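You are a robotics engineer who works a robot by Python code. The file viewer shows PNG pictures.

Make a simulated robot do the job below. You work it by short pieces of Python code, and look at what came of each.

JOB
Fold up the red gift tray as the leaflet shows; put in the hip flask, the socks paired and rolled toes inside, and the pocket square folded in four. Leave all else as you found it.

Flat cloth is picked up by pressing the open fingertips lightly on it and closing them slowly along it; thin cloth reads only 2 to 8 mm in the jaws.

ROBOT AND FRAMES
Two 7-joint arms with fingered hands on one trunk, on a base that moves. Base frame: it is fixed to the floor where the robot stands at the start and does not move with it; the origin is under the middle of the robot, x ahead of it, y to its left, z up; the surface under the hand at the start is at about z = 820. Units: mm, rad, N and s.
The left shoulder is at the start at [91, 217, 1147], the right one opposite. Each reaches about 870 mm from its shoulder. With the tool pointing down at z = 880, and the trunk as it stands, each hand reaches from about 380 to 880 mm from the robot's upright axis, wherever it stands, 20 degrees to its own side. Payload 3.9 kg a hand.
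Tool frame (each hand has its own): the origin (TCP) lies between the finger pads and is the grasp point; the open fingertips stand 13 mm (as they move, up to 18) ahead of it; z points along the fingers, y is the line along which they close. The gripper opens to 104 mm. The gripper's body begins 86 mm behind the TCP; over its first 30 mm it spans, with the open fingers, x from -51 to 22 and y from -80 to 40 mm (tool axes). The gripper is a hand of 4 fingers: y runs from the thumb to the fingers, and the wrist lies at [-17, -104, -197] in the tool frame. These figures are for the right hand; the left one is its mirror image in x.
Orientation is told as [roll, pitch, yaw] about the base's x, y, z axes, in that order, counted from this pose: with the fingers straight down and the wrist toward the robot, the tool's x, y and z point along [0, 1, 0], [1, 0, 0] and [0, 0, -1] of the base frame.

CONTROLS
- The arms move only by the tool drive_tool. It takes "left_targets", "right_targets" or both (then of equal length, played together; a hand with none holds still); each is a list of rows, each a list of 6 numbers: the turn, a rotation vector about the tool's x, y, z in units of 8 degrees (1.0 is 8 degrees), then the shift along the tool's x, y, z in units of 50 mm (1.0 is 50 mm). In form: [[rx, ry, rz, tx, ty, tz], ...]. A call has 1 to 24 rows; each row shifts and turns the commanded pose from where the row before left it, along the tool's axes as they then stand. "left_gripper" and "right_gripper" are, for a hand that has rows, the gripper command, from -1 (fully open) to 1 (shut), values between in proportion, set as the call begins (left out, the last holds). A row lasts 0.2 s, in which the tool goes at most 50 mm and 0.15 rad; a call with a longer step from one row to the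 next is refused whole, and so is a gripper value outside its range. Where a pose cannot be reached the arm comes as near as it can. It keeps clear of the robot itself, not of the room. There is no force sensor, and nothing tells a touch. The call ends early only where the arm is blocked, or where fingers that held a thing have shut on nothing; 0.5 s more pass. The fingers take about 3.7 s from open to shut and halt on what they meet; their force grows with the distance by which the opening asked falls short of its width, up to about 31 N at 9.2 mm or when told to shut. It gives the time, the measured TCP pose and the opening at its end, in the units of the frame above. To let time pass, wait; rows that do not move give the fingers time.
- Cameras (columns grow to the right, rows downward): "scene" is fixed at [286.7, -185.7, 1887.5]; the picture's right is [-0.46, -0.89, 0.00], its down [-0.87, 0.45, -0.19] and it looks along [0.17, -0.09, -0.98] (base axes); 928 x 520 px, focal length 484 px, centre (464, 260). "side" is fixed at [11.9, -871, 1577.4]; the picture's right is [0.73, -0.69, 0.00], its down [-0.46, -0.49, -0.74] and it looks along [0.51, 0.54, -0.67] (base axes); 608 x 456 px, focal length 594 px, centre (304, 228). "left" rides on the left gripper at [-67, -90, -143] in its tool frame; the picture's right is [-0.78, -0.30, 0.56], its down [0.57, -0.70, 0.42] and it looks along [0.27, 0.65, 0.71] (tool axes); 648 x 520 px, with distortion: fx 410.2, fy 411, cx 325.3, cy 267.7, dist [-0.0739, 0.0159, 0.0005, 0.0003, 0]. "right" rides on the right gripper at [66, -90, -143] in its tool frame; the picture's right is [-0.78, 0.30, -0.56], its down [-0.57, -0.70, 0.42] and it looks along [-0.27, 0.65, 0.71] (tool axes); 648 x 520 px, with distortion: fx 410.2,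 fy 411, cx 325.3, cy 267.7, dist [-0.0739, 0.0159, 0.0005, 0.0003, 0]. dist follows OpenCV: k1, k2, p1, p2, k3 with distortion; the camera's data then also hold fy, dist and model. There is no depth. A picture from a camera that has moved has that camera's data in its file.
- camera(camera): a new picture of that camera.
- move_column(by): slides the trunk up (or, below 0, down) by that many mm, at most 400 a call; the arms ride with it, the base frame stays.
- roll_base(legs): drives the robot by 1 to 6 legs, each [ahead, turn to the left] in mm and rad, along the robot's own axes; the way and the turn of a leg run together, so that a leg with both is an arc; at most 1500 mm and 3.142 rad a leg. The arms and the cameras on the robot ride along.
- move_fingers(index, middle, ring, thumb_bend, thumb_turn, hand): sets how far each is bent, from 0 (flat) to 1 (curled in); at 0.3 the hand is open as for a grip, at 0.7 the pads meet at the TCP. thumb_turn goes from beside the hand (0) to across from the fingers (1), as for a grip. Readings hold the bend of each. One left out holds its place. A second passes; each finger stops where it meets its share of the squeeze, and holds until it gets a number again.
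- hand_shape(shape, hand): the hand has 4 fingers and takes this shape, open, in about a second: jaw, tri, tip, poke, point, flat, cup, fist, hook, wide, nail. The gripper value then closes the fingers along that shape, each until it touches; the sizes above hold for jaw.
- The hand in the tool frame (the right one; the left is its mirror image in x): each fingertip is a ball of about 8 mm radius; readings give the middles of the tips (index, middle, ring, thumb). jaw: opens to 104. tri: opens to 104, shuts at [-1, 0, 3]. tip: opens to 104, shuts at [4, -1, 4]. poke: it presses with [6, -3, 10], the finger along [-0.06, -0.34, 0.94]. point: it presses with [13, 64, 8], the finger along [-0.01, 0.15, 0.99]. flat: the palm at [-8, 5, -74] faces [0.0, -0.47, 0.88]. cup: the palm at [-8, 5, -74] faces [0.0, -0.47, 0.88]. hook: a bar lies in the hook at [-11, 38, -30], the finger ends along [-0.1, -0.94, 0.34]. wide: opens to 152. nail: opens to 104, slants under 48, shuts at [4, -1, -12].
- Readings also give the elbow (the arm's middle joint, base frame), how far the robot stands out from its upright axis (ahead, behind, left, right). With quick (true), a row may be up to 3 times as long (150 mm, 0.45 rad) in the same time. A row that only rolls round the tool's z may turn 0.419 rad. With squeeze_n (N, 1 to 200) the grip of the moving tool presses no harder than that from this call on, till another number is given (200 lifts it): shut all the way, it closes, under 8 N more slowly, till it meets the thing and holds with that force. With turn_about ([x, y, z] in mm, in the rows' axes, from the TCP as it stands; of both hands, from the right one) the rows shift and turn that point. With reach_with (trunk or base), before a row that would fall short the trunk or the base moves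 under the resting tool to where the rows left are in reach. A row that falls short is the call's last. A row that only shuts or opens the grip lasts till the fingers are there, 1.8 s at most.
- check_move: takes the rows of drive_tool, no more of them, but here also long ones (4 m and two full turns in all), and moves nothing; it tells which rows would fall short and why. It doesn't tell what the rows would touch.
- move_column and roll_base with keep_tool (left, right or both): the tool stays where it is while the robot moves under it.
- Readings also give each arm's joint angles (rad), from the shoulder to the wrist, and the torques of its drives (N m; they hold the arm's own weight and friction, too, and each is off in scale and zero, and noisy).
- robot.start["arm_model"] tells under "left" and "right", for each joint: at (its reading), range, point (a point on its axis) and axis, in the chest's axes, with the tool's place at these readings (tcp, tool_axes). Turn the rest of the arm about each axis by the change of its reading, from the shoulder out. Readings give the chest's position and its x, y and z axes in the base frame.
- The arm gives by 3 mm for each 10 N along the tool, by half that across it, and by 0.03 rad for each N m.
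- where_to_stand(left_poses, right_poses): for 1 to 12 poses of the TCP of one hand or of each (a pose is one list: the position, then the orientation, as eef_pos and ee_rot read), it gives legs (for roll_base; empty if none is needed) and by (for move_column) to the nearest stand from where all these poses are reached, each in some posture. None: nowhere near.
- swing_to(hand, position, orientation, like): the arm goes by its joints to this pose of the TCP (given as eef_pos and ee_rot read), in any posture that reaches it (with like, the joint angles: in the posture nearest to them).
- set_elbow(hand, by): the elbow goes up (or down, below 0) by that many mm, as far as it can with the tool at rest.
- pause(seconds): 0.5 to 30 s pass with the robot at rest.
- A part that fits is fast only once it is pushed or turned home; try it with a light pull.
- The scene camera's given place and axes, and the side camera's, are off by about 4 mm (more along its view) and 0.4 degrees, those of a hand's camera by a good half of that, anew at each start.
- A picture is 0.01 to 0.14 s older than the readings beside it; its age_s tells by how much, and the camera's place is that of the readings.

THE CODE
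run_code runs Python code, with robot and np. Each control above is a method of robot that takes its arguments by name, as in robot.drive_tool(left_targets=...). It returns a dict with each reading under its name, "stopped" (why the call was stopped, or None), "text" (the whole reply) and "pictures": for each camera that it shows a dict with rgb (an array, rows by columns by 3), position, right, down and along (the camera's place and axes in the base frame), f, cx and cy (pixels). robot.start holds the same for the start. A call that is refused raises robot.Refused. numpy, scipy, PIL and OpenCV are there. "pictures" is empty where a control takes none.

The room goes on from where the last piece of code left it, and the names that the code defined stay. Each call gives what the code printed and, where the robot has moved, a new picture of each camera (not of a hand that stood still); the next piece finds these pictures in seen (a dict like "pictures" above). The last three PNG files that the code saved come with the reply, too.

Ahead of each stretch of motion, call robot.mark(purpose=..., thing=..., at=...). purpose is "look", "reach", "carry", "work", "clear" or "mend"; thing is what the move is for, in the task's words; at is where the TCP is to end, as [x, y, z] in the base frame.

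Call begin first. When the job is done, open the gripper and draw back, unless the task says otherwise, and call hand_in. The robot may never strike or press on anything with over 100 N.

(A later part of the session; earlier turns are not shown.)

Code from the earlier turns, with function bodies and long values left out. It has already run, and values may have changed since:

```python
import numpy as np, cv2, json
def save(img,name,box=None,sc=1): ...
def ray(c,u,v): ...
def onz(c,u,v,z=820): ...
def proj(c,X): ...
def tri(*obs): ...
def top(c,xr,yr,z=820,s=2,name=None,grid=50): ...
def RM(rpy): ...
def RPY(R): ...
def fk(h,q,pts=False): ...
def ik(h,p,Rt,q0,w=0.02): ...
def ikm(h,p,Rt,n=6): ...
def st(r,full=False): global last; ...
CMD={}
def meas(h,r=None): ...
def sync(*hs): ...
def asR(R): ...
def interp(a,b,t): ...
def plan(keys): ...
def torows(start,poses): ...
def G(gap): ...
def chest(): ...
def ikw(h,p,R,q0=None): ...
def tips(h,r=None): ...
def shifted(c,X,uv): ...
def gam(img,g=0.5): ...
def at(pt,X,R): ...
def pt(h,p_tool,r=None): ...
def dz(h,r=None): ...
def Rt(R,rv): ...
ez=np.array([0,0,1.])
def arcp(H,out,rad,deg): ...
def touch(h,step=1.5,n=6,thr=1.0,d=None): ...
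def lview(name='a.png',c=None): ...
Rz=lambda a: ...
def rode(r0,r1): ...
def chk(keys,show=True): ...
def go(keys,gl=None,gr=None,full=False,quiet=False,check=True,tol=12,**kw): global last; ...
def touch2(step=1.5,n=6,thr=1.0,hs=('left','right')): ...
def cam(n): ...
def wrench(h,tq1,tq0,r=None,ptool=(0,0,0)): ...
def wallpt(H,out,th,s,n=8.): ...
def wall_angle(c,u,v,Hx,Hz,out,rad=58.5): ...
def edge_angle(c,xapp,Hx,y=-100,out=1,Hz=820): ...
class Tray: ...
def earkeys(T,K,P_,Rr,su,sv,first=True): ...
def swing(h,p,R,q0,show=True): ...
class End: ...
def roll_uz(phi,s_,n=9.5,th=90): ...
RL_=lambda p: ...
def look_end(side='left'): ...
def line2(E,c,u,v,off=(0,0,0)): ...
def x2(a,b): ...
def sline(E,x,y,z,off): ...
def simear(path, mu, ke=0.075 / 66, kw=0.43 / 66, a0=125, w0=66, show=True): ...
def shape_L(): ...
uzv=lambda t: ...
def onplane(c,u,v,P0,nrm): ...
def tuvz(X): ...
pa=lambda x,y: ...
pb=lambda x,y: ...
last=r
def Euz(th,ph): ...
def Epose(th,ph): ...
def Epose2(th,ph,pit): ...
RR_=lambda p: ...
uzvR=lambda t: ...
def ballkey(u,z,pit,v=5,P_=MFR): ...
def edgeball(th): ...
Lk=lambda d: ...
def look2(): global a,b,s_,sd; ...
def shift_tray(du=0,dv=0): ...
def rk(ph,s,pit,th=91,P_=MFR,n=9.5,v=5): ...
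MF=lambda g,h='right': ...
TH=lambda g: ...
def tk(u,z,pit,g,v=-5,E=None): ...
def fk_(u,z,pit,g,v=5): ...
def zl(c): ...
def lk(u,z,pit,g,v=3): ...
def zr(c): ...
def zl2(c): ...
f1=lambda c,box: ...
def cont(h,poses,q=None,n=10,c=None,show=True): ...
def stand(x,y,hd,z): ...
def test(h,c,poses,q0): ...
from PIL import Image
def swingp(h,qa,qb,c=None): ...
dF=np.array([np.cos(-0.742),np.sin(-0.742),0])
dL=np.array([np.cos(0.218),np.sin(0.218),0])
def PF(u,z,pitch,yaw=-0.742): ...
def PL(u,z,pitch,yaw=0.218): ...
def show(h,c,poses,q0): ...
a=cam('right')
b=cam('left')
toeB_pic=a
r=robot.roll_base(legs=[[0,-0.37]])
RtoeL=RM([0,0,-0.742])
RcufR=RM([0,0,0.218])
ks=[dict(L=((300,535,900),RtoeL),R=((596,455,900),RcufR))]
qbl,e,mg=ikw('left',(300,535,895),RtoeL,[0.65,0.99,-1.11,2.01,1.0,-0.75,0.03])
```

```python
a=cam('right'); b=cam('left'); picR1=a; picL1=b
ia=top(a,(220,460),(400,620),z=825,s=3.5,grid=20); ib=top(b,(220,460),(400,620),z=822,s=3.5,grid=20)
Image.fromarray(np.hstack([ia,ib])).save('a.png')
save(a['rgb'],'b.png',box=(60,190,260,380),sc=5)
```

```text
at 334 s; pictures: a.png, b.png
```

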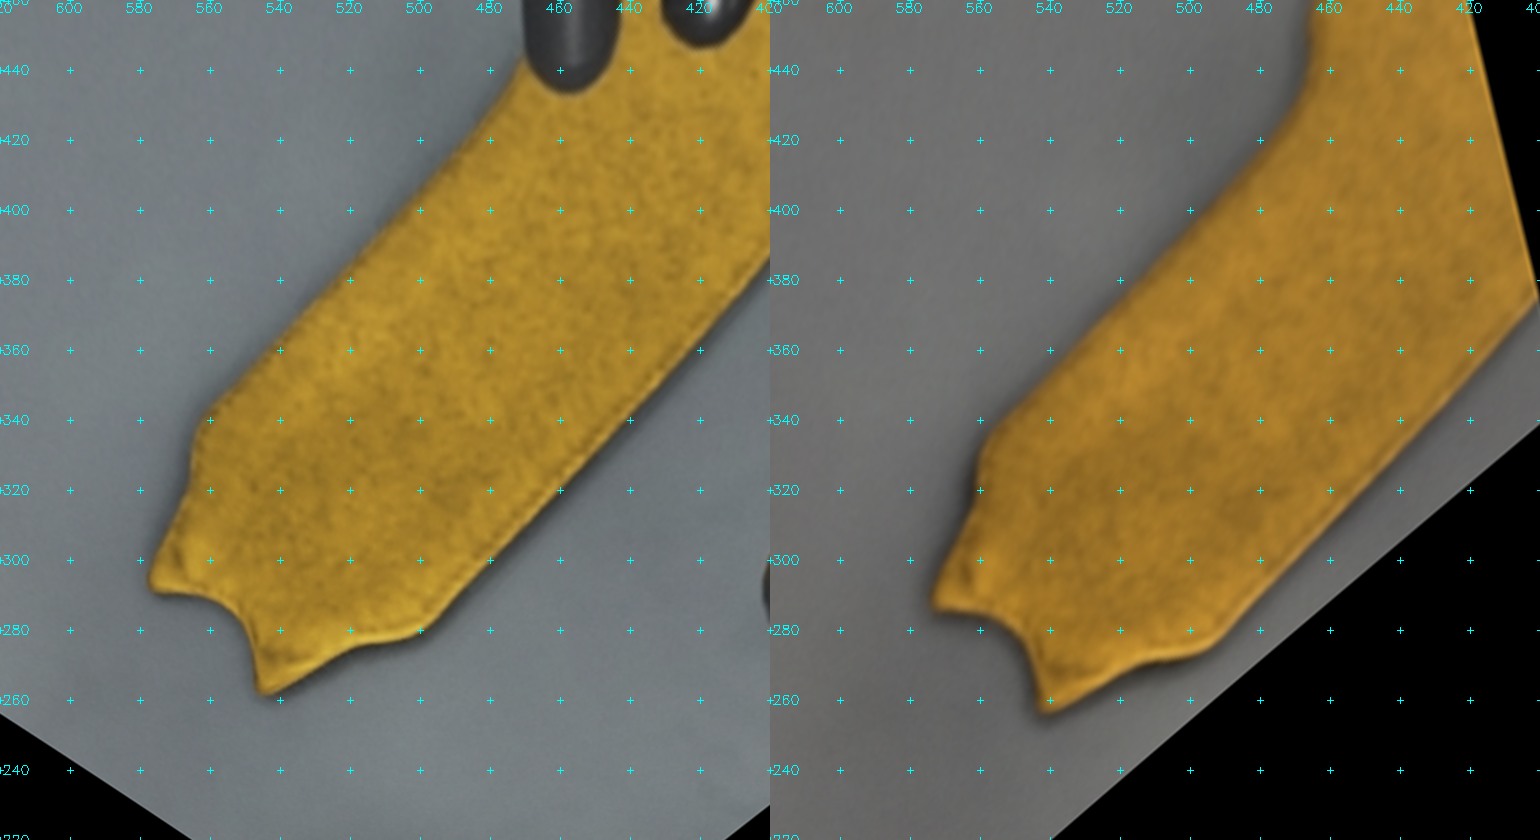

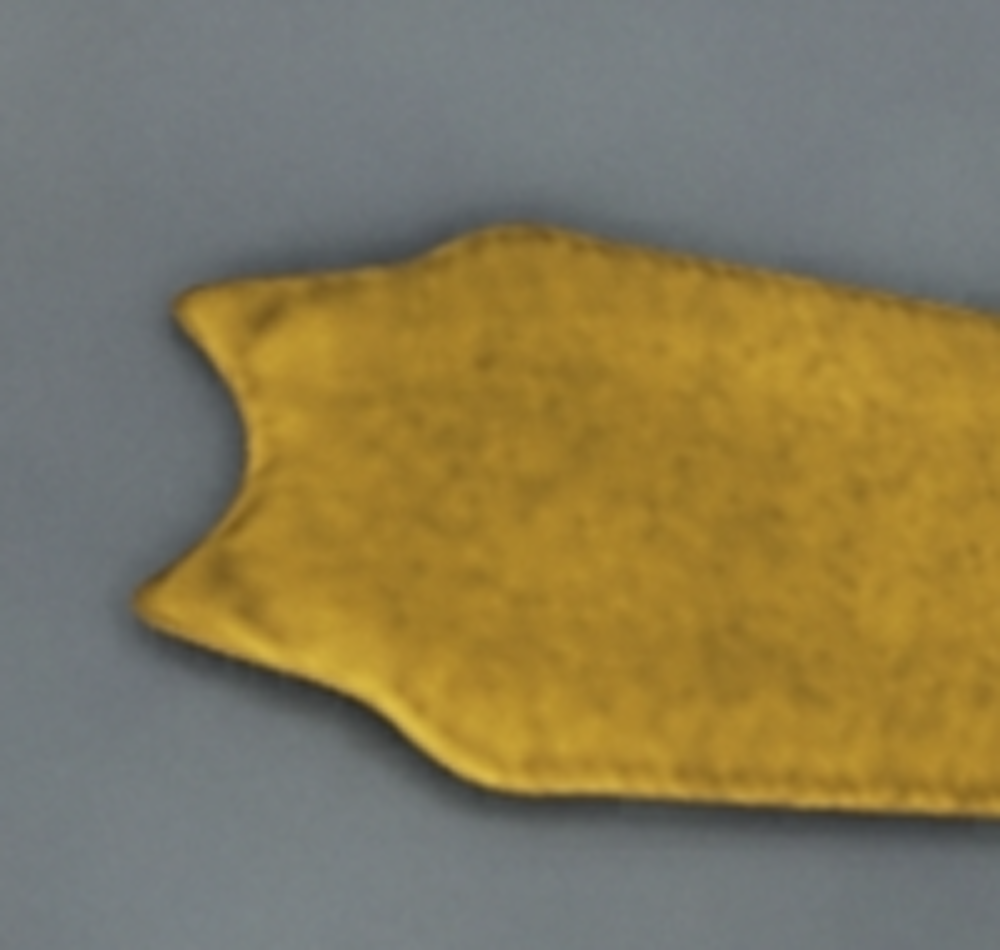

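```python
robot.mark(purpose='reach',thing='socks',at=[601,456,838])
r=go([dict(R=((592,454,895),RcufR),v=45)],gr=G(46))
robot.mark(purpose='reach',thing='socks',at=[308,524,835])
r=robot.swing_to(hand='left',position=[303,529,890],orientation=[0,0,-0.742],like=[float(x) for x in qbl]); st(r,True); sync('left')
a=cam('right'); b=cam('left')
ia=top(a,(500,700),(360,560),z=825,s=4,grid=20); ib=top(b,(220,420),(420,620),z=822,s=4,grid=20)
Image.fromarray(np.hstack([ia,ib])).save('a.png')
```

```text
right [592.1 455.1 895.4] [ 0.    -0.002  0.215] err [0.1 1.1 0.4] [ 0.    -0.002 -0.003] gap 43.3 q [ 1.13  0.63 -1.33  1.32  0.68 -1.06  1.31]
left [303.5 528.7 890.1] [ 0.001  0.002 -0.744] jaw gap 39.1 q [ 0.39  0.89 -0.73  2.17  0.96 -1.07 -0.06]
    bend [0.54, 0.55, 0.55, 0.55, 1.0] tips [[-9.3, 27.5, 4.0], [11.1, 28.2, 3.4], [32.2, 28.2, -0.5], [-0.1, -28.8, 3.6]] tq [13.7, 3.6, 7.05, 4.47, -0.88, 0.62, 0.36] elb [-79.9, 761.1, 1058.9]
right [592.  454.8 894.9] [ 0.    -0.002  0.215] jaw gap 43.3 q [ 1.13  0.63 -1.33  1.32  0.68 -1.06  1.31]
    bend [0.52, 0.53, 0.52, 0.53, 1.0] tips [[10.3, 29.9, 3.5], [-11.0, 30.9, 4.2], [-31.5, 30.6, 0.9], [-0.2, -29.9, 2.8]] tq [13.42, 4.08, 7.32, 0.54, -1.25, 0.53, 0.08] elb [320.0, 115.9, 1150.0]
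base [-114.6, 295.2, 0.35] chest [-115.0, 293.9, 1228.2] t 340.2
at 340 s; pictures: scene, right, left, side, a.png
```

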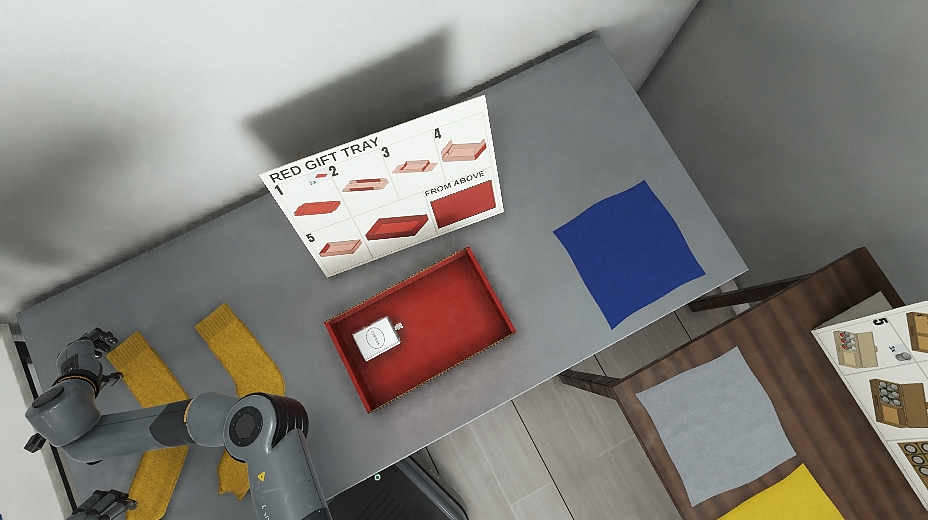

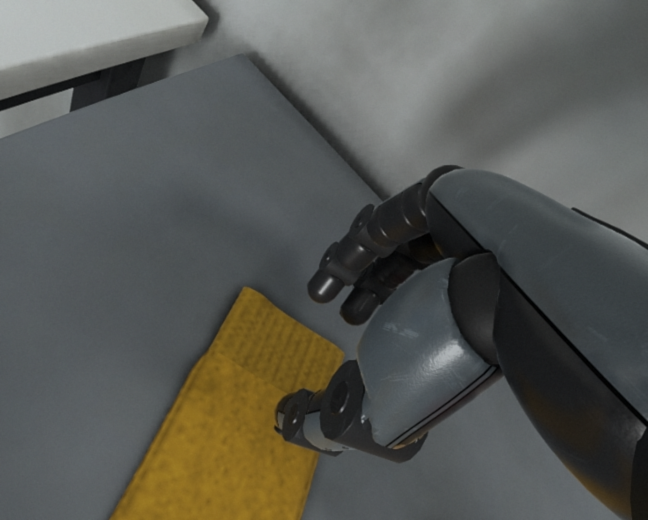

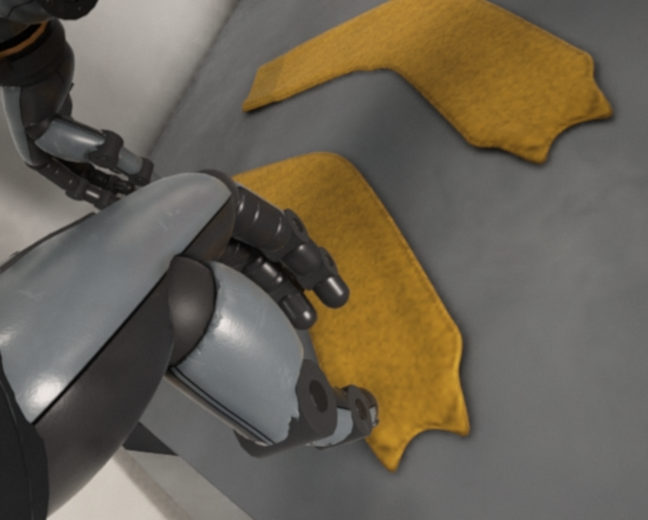

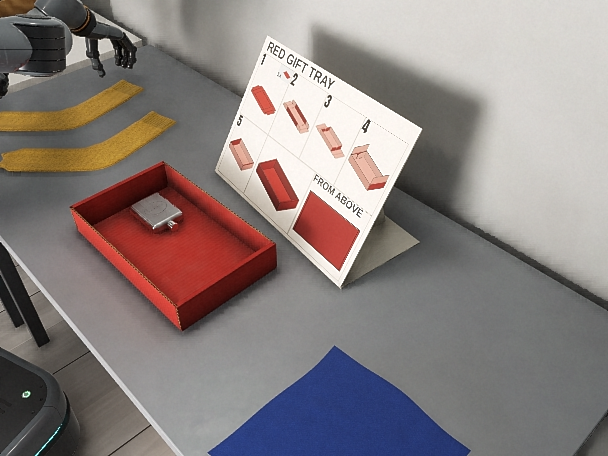

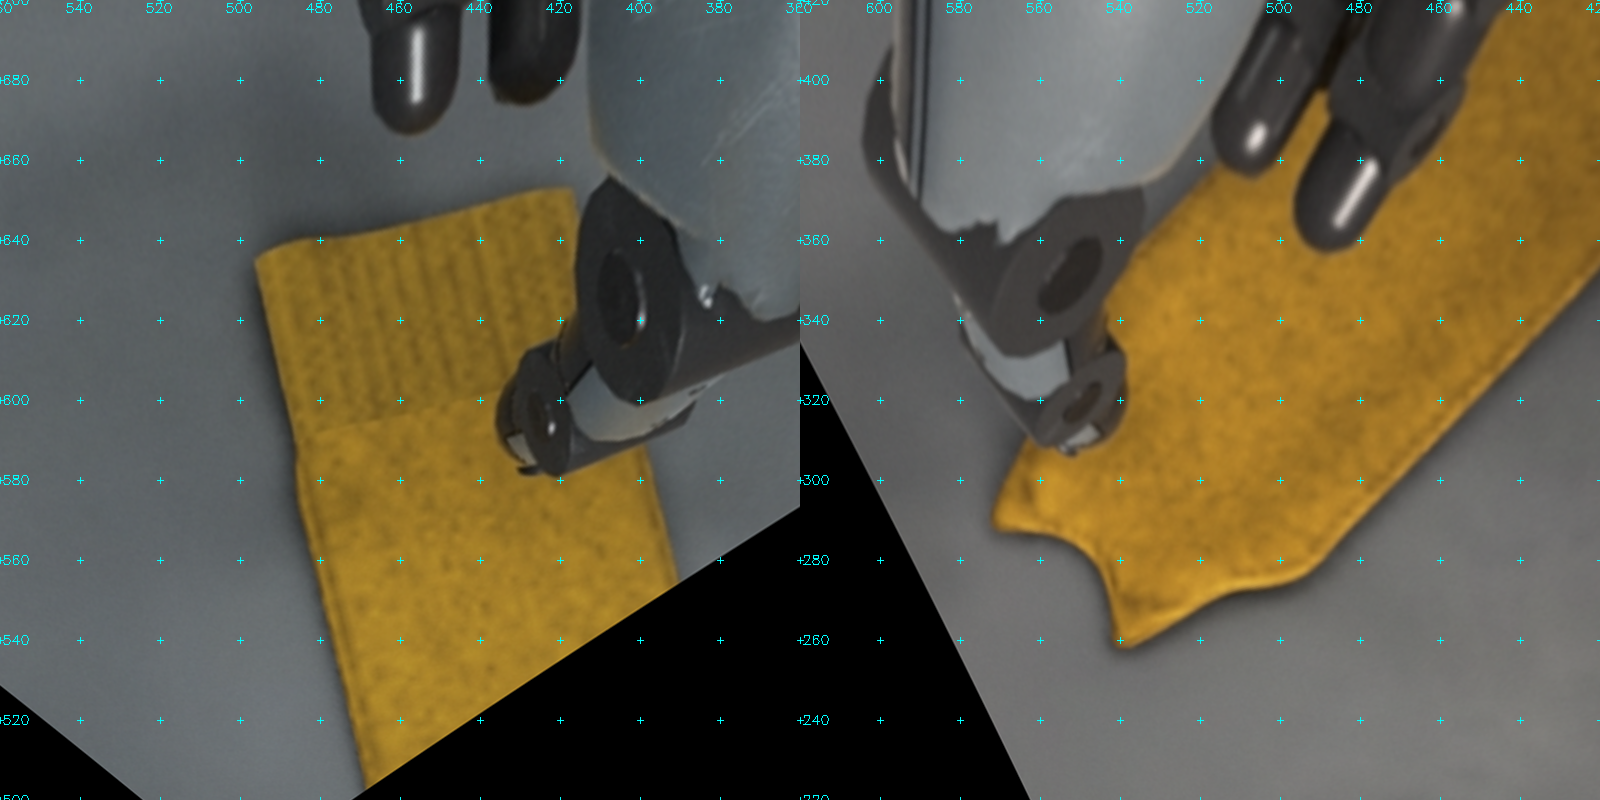

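```python
picL2=b; picR2=a
PB_L=np.array([308,523,0.]); PB_R=np.array([602.5,451.5,0.])
r=go([dict(L=(PB_L+855*ez,RtoeL),R=(PB_R+858*ez,RcufR),v=20),dict(L=(PB_L+839*ez,RtoeL),R=(PB_R+841*ez,RcufR),v=9)],gl=G(45),full=True)
r=touch2(step=1.5,n=8,thr=1.0)
st(r,True)
```

```text
left [307.7 523.8 839.1] [ 0.002  0.002 -0.74 ] err [-0.3  0.8  0.1] [0.003 0.    0.002] gap 43.7 q [ 0.36  0.83 -0.81  2.07  0.88 -0.98 -0.1 ]
    bend [0.53, 0.53, 0.53, 0.53, 1.0] tips [[-9.0, 29.4, 4.3], [11.1, 29.6, 4.1], [31.4, 29.6, -0.6], [0.0, -31.5, 3.2]] tq [12.92, 3.49, 6.9, 5.34, -0.77, 0.63, 0.3]
right [602.8 452.5 841.4] [ 0.    -0.002  0.215] err [0.3 1.  0.4] [ 0.    -0.002 -0.003] gap 43.3 q [ 1.08  0.54 -1.36  1.15  0.63 -0.94  1.3 ]
    bend [0.52, 0.53, 0.52, 0.53, 1.0] tips [[10.3, 29.9, 3.5], [-11.0, 30.9, 4.2], [-31.5, 30.6, 0.9], [-0.2, -29.9, 2.8]] tq [14.66, 4.52, 6.45, 0.99, -1.06, 0.41, 0.02]
0 left cmd z 837.5 meas 838.0 err 0.4 df 0.0
0 right cmd z 839.5 meas 840.5 err 0.6 df 0.0
1 left cmd z 836.0 meas 836.5 err 0.4 df 0.0
1 right cmd z 838.0 meas 838.4 err 0.0 df 0.0
2 left cmd z 834.5 meas 835.8 err 1.2 df 0.0
2 right cmd z 836.5 meas 837.9 err 1.0 df 0.0
3 right cmd z 835.0 meas 837.6 err 2.2 df 0.0
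left [307.4 523.1 835.8] [ 0.002 -0.002 -0.74 ] jaw gap 44.7 q [ 0.36  0.83 -0.81  2.06  0.88 -0.97 -0.11]
    bend [0.53, 0.53, 0.53, 0.53, 1.0] tips [[-9.6, 30.0, 4.1], [11.1, 29.6, 4.1], [31.4, 29.6, -0.6], [0.0, -31.5, 3.2]] tq [12.06, 3.37, 6.36, 4.76, -0.69, 0.41, 0.29] elb [-80.9, 747.0, 1040.0]
right [602.8 452.2 837.6] [ 0.    -0.005  0.215] jaw gap 45.1 q [ 1.07  0.53 -1.36  1.13  0.62 -0.93  1.31]
    bend [0.52, 0.53, 0.52, 0.53, 1.0] tips [[10.3, 29.9, 3.5], [-11.0, 30.9, 4.2], [-31.5, 30.6, 0.9], [-0.2, -29.9, 2.8]] tq [12.62, 3.28, 5.54, 0.81, -0.75, 0.45, 0.09] elb [309.1, 136.0, 1123.0]
base [-114.6, 295.2, 0.35] chest [-115.8, 293.7, 1228.2] t 344.3
at 344 s; pictures: scene, right, left, side
```

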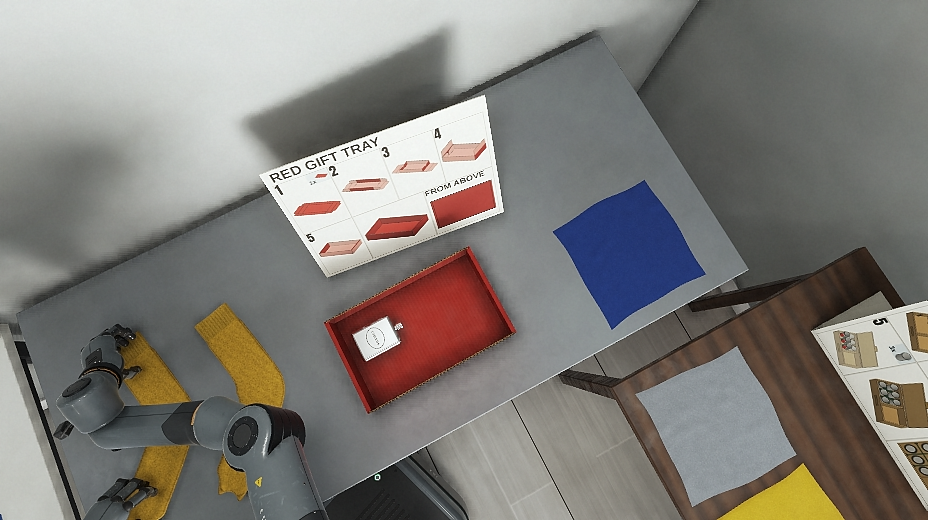

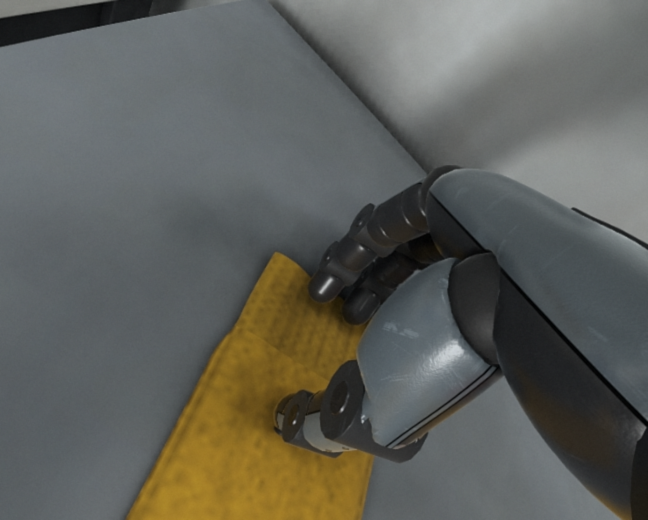

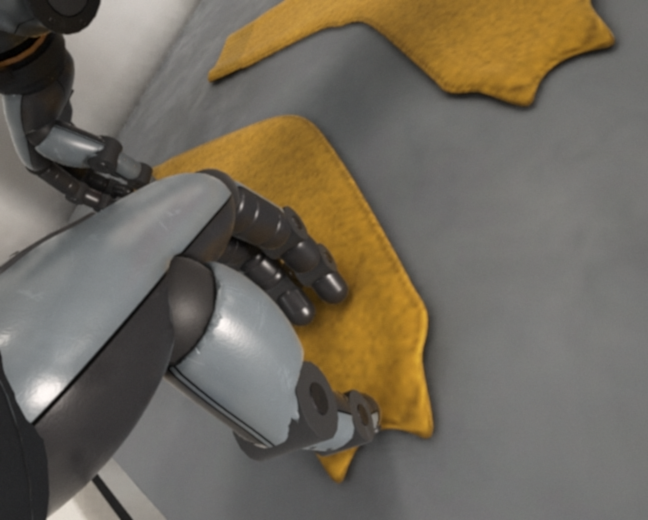

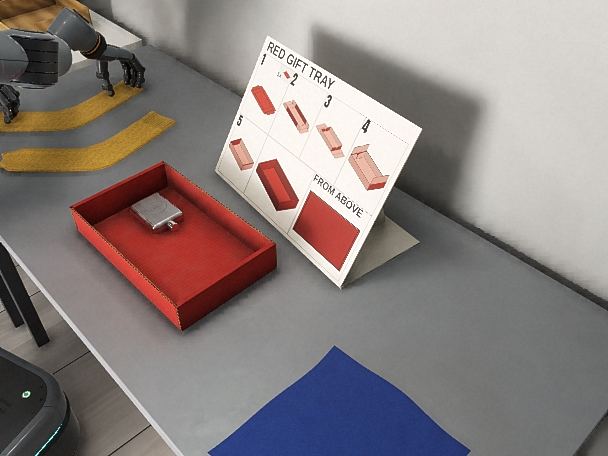

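```python
r=go([dict(L=(PB_L+833.7*ez,RtoeL),R=(PB_R+835.3*ez,RcufR),n=1)],quiet=True)
r=go([dict(L=(CMD['left'][0],None),R=(CMD['right'][0],None),n=1)],gl=1,gr=1,squeeze_n=7,full=True)
print(r['clock'])
```

```text
left [308.  522.8 836. ] [ 0.005 -0.003 -0.74 ] err [ 0.  -0.2  2.3] [ 0.002 -0.006  0.002] gap 0.0 q [ 0.36  0.82 -0.81  2.06  0.88 -0.97 -0.11]
    bend [0.69, 0.71, 0.72, 0.7, 1.0] tips [[-7.3, 3.4, 4.1], [10.7, 3.5, 4.1], [28.3, 0.4, 0.5], [-0.5, -10.3, 3.8]] tq [11.02, 3.55, 5.2, 3.59, -0.59, -0.11, 0.28]
right [601.9 452.8 838.9] [ 0.001 -0.003  0.215] err [-0.6  1.3  3.6] [ 0.002 -0.003 -0.003] gap 0.0 q [ 1.08  0.53 -1.36  1.13  0.63 -0.94  1.3 ]
    bend [0.7, 0.71, 0.72, 0.7, 1.0] tips [[7.0, 2.6, 3.4], [-10.8, 3.1, 4.9], [-28.6, 1.2, 1.1], [-1.0, -12.4, 4.1]] tq [12.06, 4.75, 4.73, 0.19, -0.59, 0.07, -0.02]
347.6
at 348 s; pictures: scene, right, left, side
```

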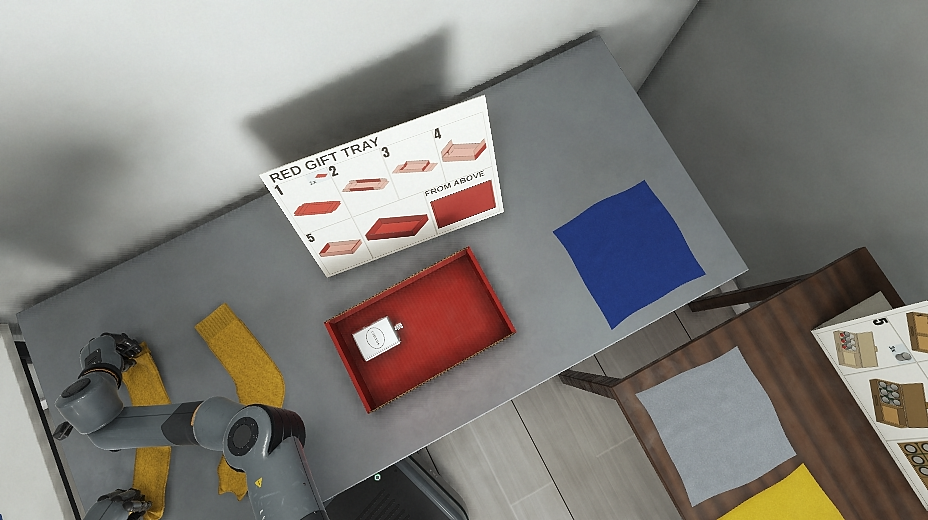

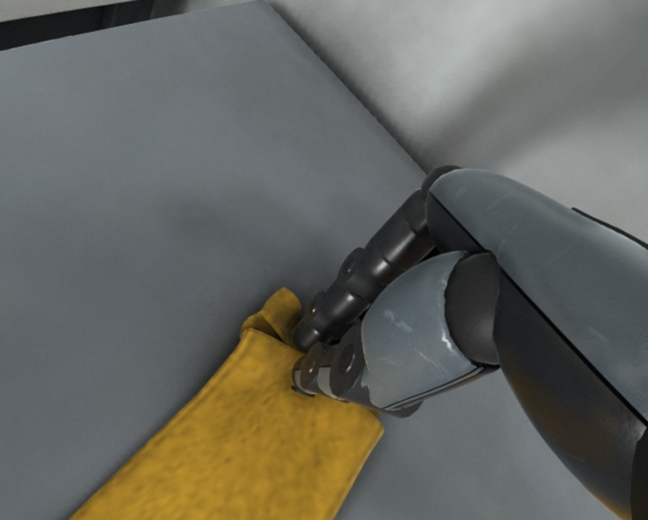

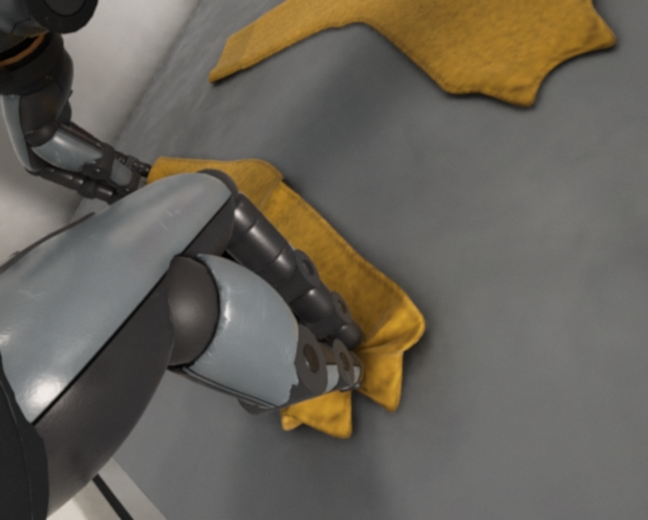

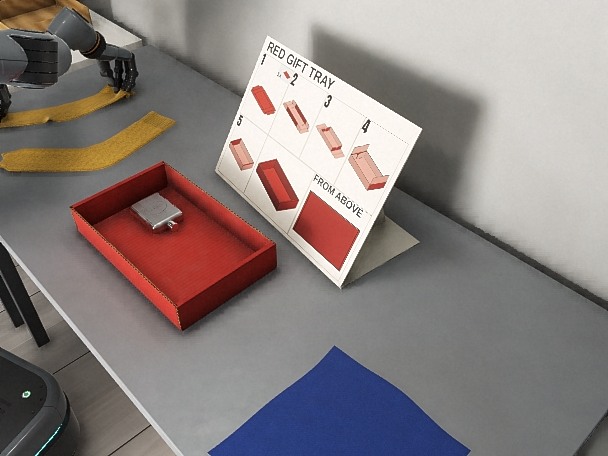

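```python
robot.mark(purpose='carry',thing='socks',at=[550,255,842])
QL=PB_L+25*dF; QR=PB_R-24*dL
r=go([dict(L=(PB_L+8*dF+848*ez,RtoeL),R=(PB_R-8*dL+850*ez,RcufR),v=8),dict(L=(QL+880*ez+[0,-12,0],RtoeL),R=(QR+882*ez+[0,-12,0],RcufR),v=14),dict(L=(QL+965*ez+[-15,-70,0],RtoeL),R=(QR+967*ez+[-15,-70,0],RcufR),v=22)],full=True)
```

```text
left [311.6 436.6 965.3] [-0.005  0.    -0.742] err [0.2 0.5 0.3] [-0.004  0.003 -0.   ] gap 0.0 q [ 0.58  0.7  -0.8   2.26  0.86 -1.3   0.21]
    bend [0.68, 0.71, 0.72, 0.7, 1.0] tips [[-7.3, 3.4, 4.1], [10.7, 3.5, 4.1], [28.3, 0.4, 0.5], [-0.5, -10.3, 3.8]] tq [14.34, 0.58, 7.22, 4.24, -0.84, 0.51, 0.31]
right [564.1 377.  967.6] [ 0.    -0.003  0.216] err [0.  0.7 0.6] [ 0.001 -0.003 -0.002] gap 0.0 q [ 1.09  0.98 -1.23  1.76  0.74 -1.18  1.31]
    bend [0.7, 0.72, 0.72, 0.7, 1.0] tips [[7.2, 4.0, 3.8], [-11.1, -0.3, 3.3], [-28.6, 1.2, 1.1], [-1.0, -9.3, 3.1]] tq [12.9, 4.93, 7.81, 0.48, -1.21, 0.32, 0.02]
at 350 s; pictures: scene, right, left, side
```

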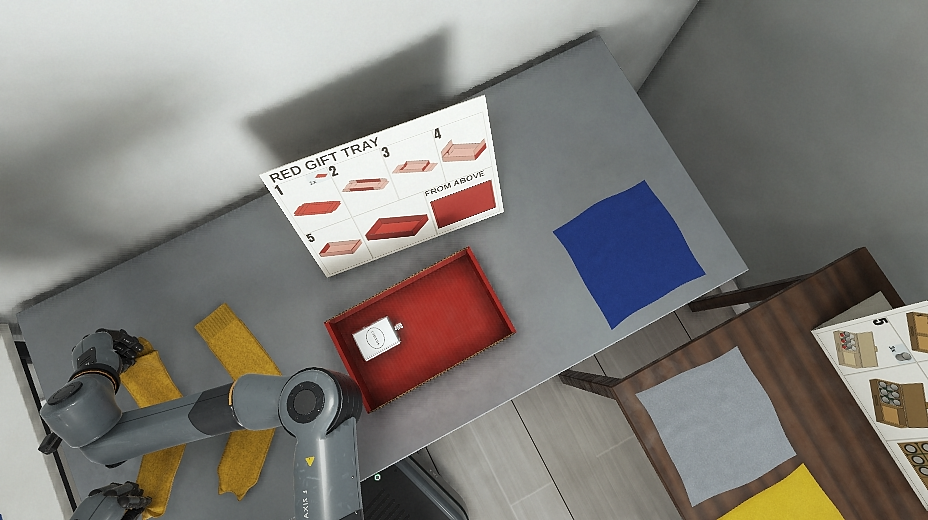

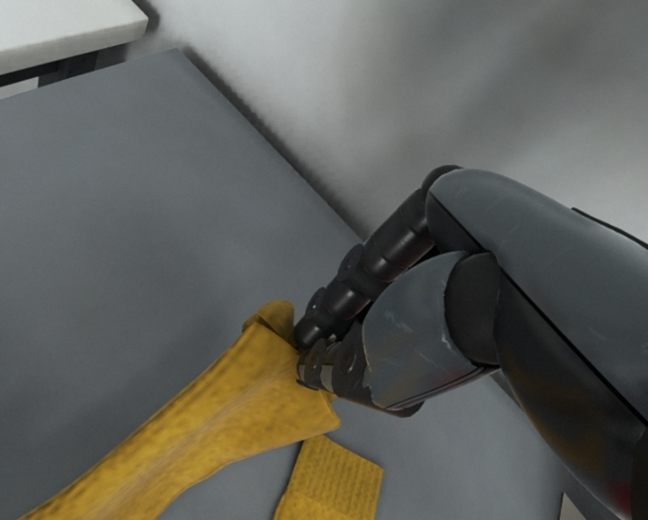

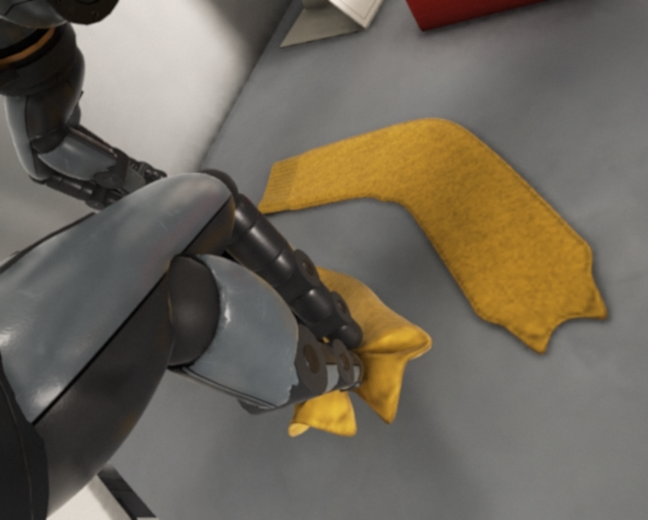

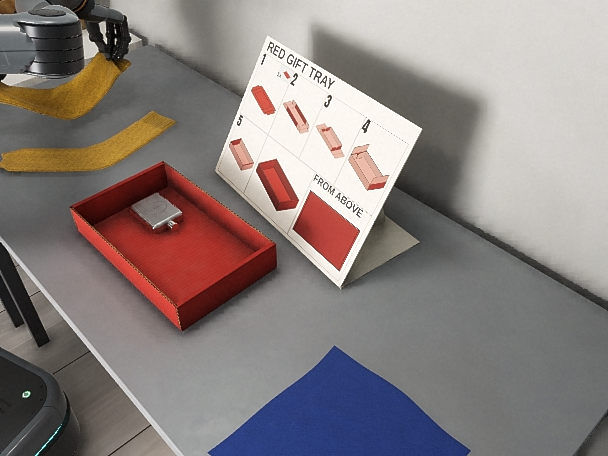

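```python
sd=cam('side'); s_=cam('scene'); a=cam('right'); b=cam('left')
save(sd['rgb'],'a.png',box=(0,30,190,190),sc=6)
save(s_['rgb'],'b.png',box=(70,290,310,520),sc=4.5)
for u,v in [(68,120)]:
    for z in (830,840,850,860,870): print(z,onz(sd,u,v,z).round(0), proj(s_,onz(sd,u,v,z)).round(0))
# A in left frame
print(onz(b,543,353,822).round(1),onz(b,607,317,822).round(1),onz(b,440,119,822).round(1))
print(onz(a,382,470,825).round(1))
```

```text
830 [434. 380. 830.] [191. 418.]
840 [429. 363. 840.] [197. 417.]
850 [423. 346. 850.] [203. 417.]
860 [417. 330. 860.] [209. 416.]
870 [412. 313. 870.] [216. 415.]
[258.4 381.9 822. ] [227.7 350.1 822. ] [398.1 175.7 822. ]
[621.6 228.  825. ]
at 351 s; pictures: a.png, b.png
```

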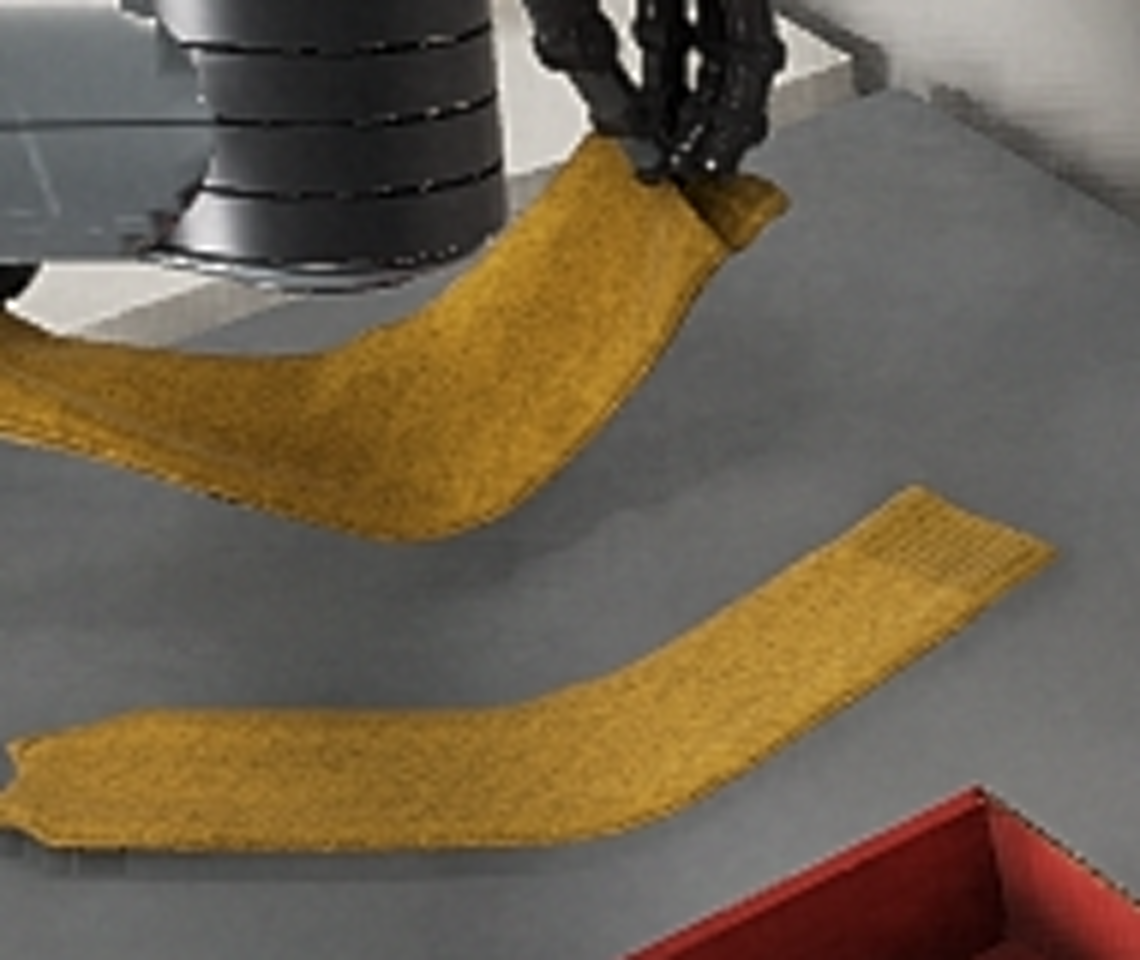

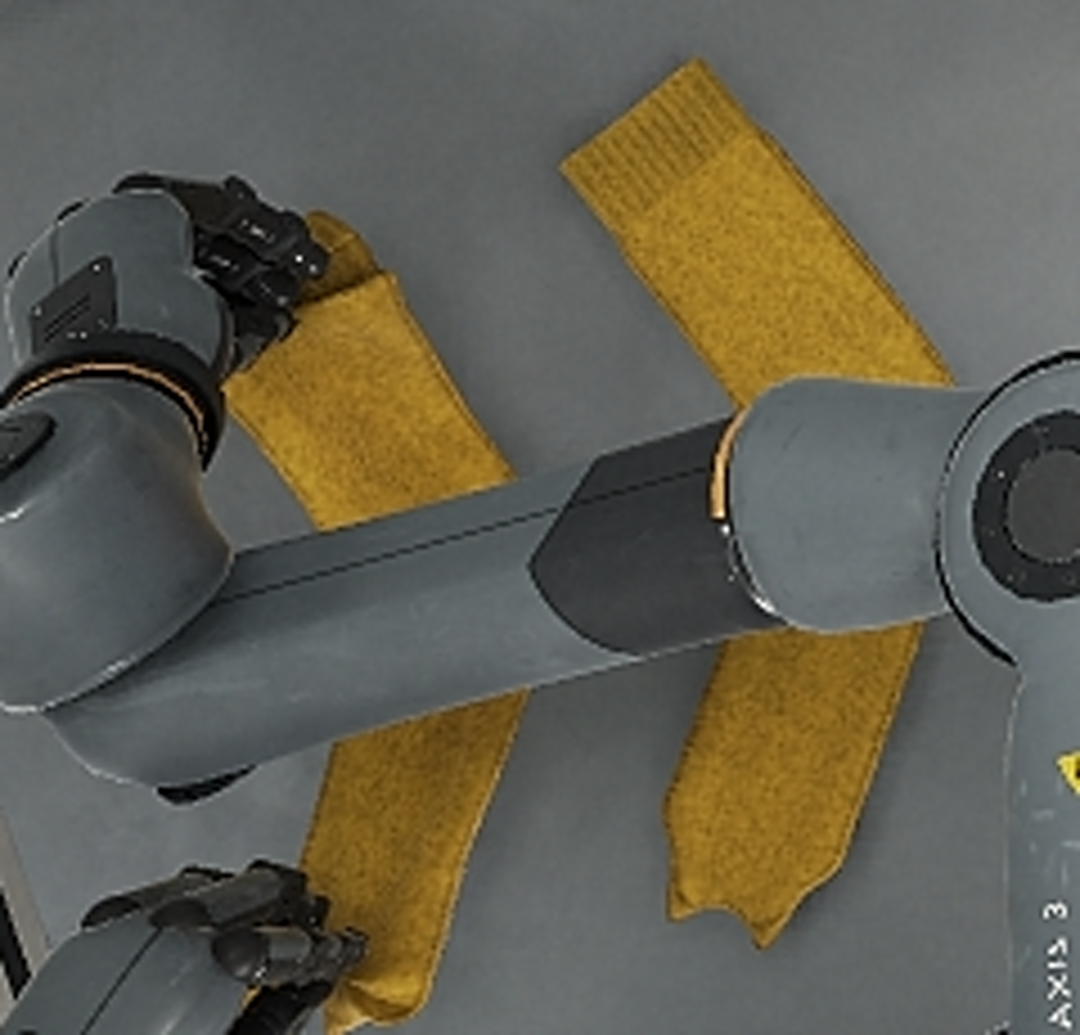

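```python
for nm,(u,v),(us,vs) in [('cuffR',(1057/6,30+552/6),(70+697/4.5,290+58/4.5)),('cuffL',(915/6,30+487/6),(70+559/4.5,290+168/4.5))]:
    print(nm,onz(sd,u-0.5,v-0.5,824).round(1),onz(s_,us-0.5,vs-0.5,824).round(1))
P=np.array([[440,182,824],[428,180,824],[410,182,824],[385,191,824]],float)
print(proj(sd,P).round(1), (proj(sd,P)-[0,30]+0.5)*6)
for u,v in [(400/6,30+541/6),(470/6,30+530/6)]:
    for z in (840,850,860,870): print(z,onz(sd,u-.5,v-.5,z).round(0), ((proj(s_,onz(sd,u-.5,v-.5,z))-[70,290]+.5)*4.5).round(0))
```

```text
cuffR [618.4 210.  824. ] [630.8 230.5 824. ]
cuffL [604.6 289.7 824. ] [611.5 309.8 824. ]
[[114.3 156.9]
 [109.9 159.6]
 [101.9 162.6]
 [ 89.2 165.5]] [[688.89722355 764.69927583]
 [662.11256637 780.42069018]
 [614.31246767 798.32033787]
 [538.27088784 815.97780809]]
840 [426. 367. 840.] [568. 585.]
850 [421. 350. 850.] [595. 581.]
860 [415. 334. 860.] [622. 578.]
870 [409. 317. 870.] [650. 574.]
840 [450. 356. 840.] [572. 526.]
850 [444. 339. 850.] [599. 523.]
860 [438. 323. 860.] [627. 520.]
870 [432. 306. 870.] [655. 517.]
at 351 s; pictures: none, as the robot has not moved
```

```python
FL=QL+[-30,-191,0]+841.5*ez; FR=QR+[-30,-191,0]+843.5*ez; nn=np.array([0.23,0.973,0])
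def lay(off,h): return dict(L=(FL-(109-off)*nn+h*ez,RtoeL),R=(FR-(109-off)*nn+h*ez,RcufR))
k1=lay(70,126); k1['v']=24
k2=lay(40,120); k2['v']=10
k3=lay(40,108); k3['v']=6
r=go([k1,k2,k3]); print(r['left_elbow'],r['right_elbow'])
sd=cam('side'); s_=cam('scene')
save(sd['rgb'],'a.png',box=(0,50,220,210),sc=5)
top(s_,(220,720),(80,480),z=828,s=2.2,name='b.png')
```

```text
left [280.4 248.2 950.5] [-0.003 -0.005 -0.743] err [-0.2  0.2  1. ] [-0.006 -0.002 -0.001] gap 0.0 q [ 0.72  0.27 -1.19  2.11  0.47 -1.38  0.56]
right [533.1 188.8 952.1] [-0.004  0.005  0.218] err [-0.1  0.6  0.6] [-0.005  0.004  0.   ] gap 0.0 q [ 0.79  1.54 -1.15  2.1   0.76 -0.88  1.25]
[63.0, 623.0, 1024.0] [221.8, -112.1, 1244.0]
at 354 s; pictures: scene, right, left, side, a.png, b.png
```

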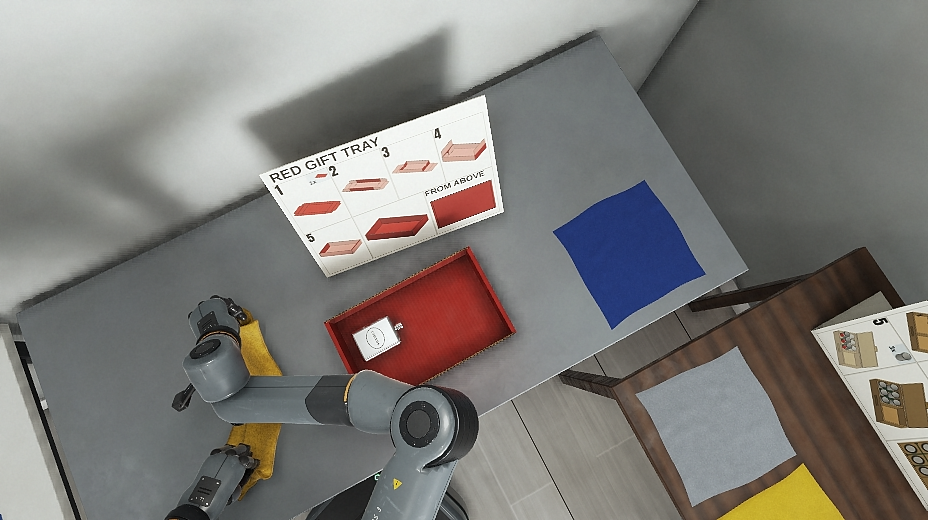

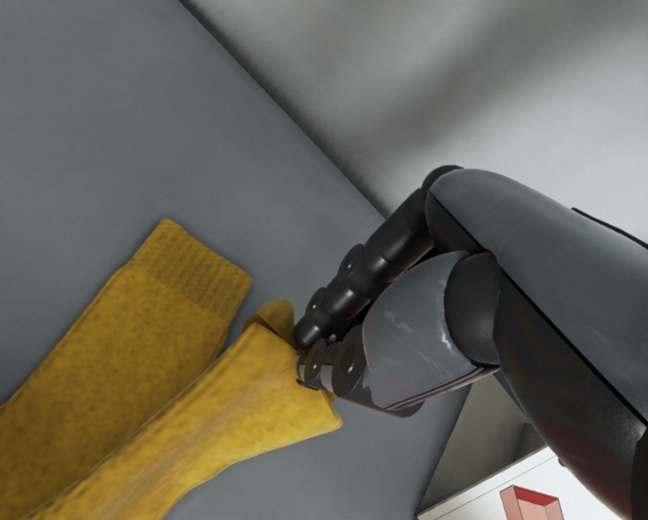

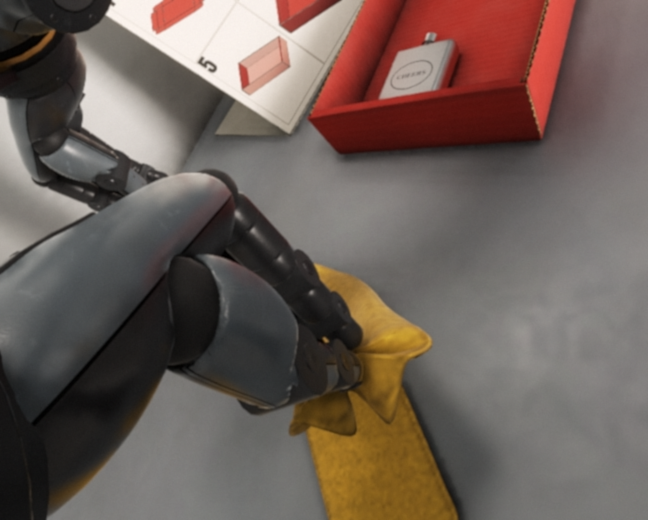

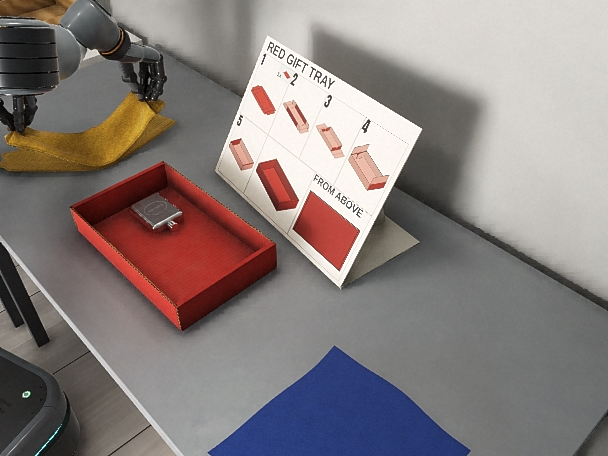

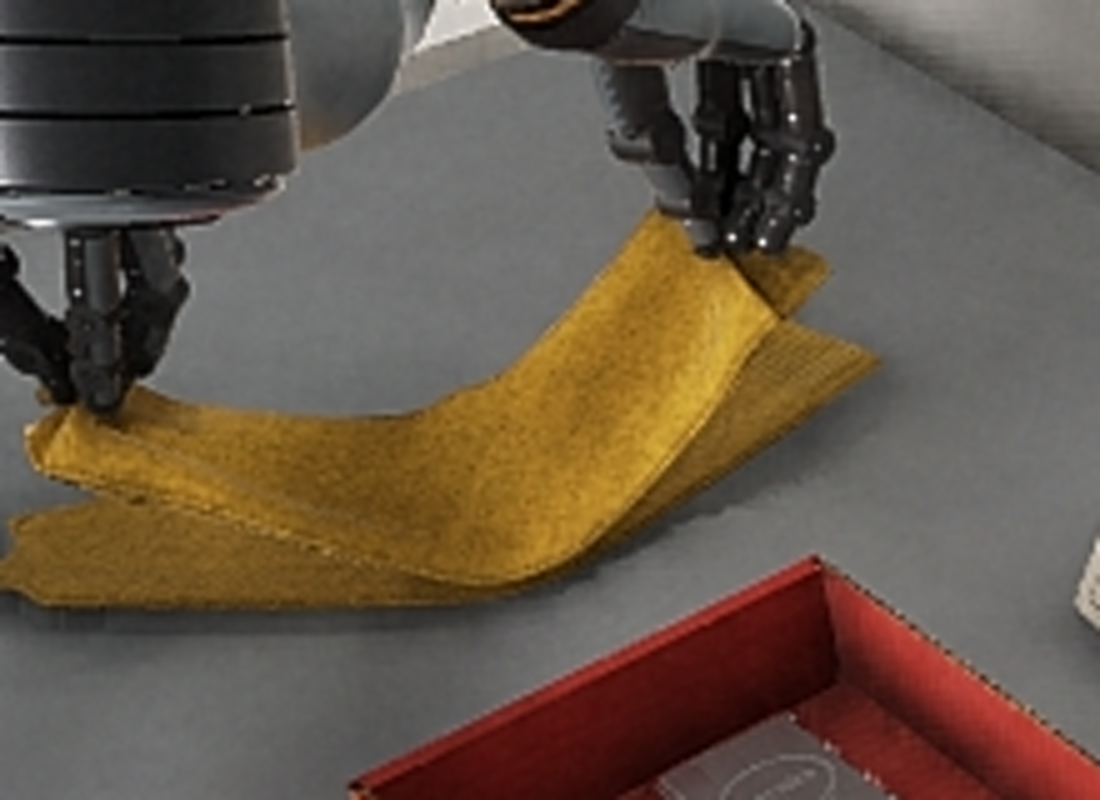

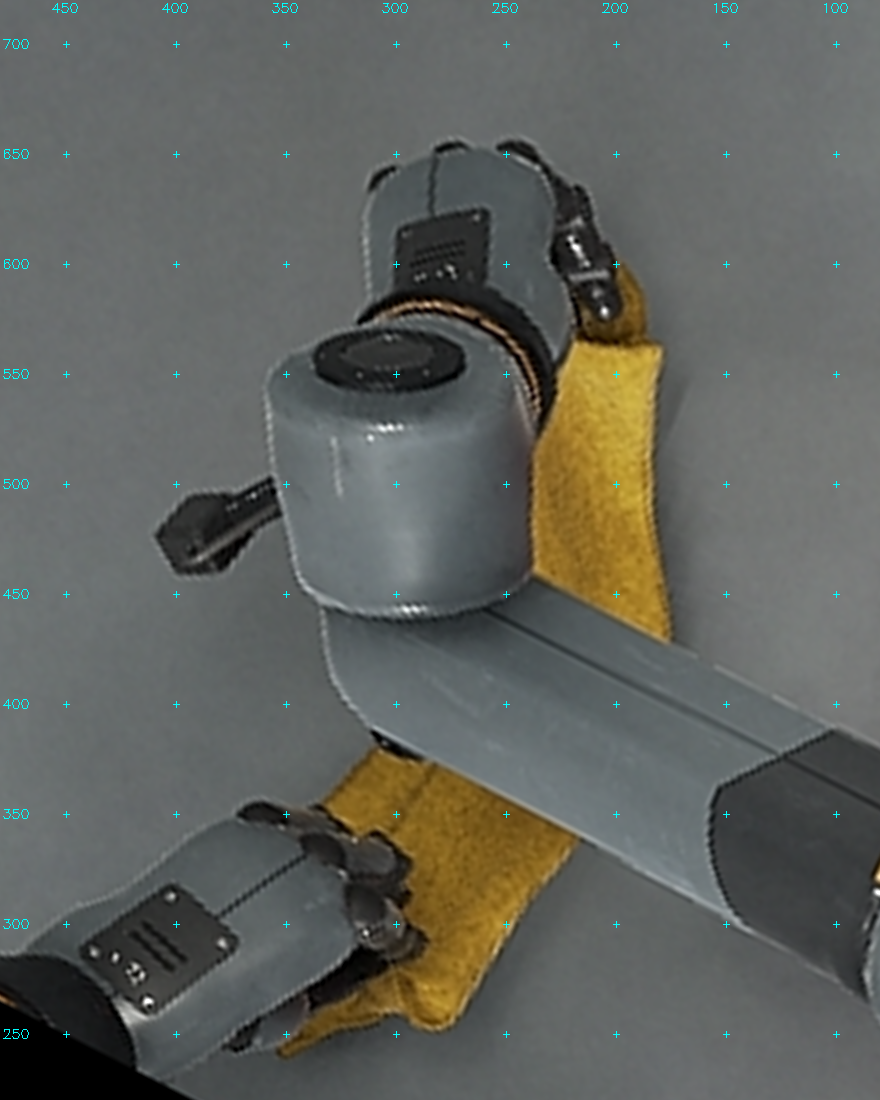

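```python
ks=[lay(46,100),lay(67,77),lay(87,51),lay(101,26),lay(107,10)]
for k in ks: k['v']=12
r=go(ks); print(r['left_elbow'],r['right_elbow'])
sd=cam('side'); s_=cam('scene')
save(sd['rgb'],'a.png',box=(0,50,220,210),sc=5)
top(s_,(220,720),(80,480),z=828,s=2.2,name='b.png')
```

```text
left [295.6 313.5 852.2] [-0.004 -0.007 -0.742] err [-0.4  0.3  0.7] [-0.008 -0.002 -0.   ] gap 0.0 q [ 0.57  0.45 -1.21  2.02  0.44 -1.11  0.42]
right [548.5 253.4 854.3] [-0.002  0.     0.216] err [-0.1  0.   0.8] [-0.002 -0.    -0.002] gap 0.0 q [ 0.78  1.2  -1.26  1.83  0.52 -0.89  1.36]
[11.2, 667.9, 1008.1] [262.0, -59.1, 1163.0]
at 357 s; pictures: scene, right, left, side, a.png, b.png
```

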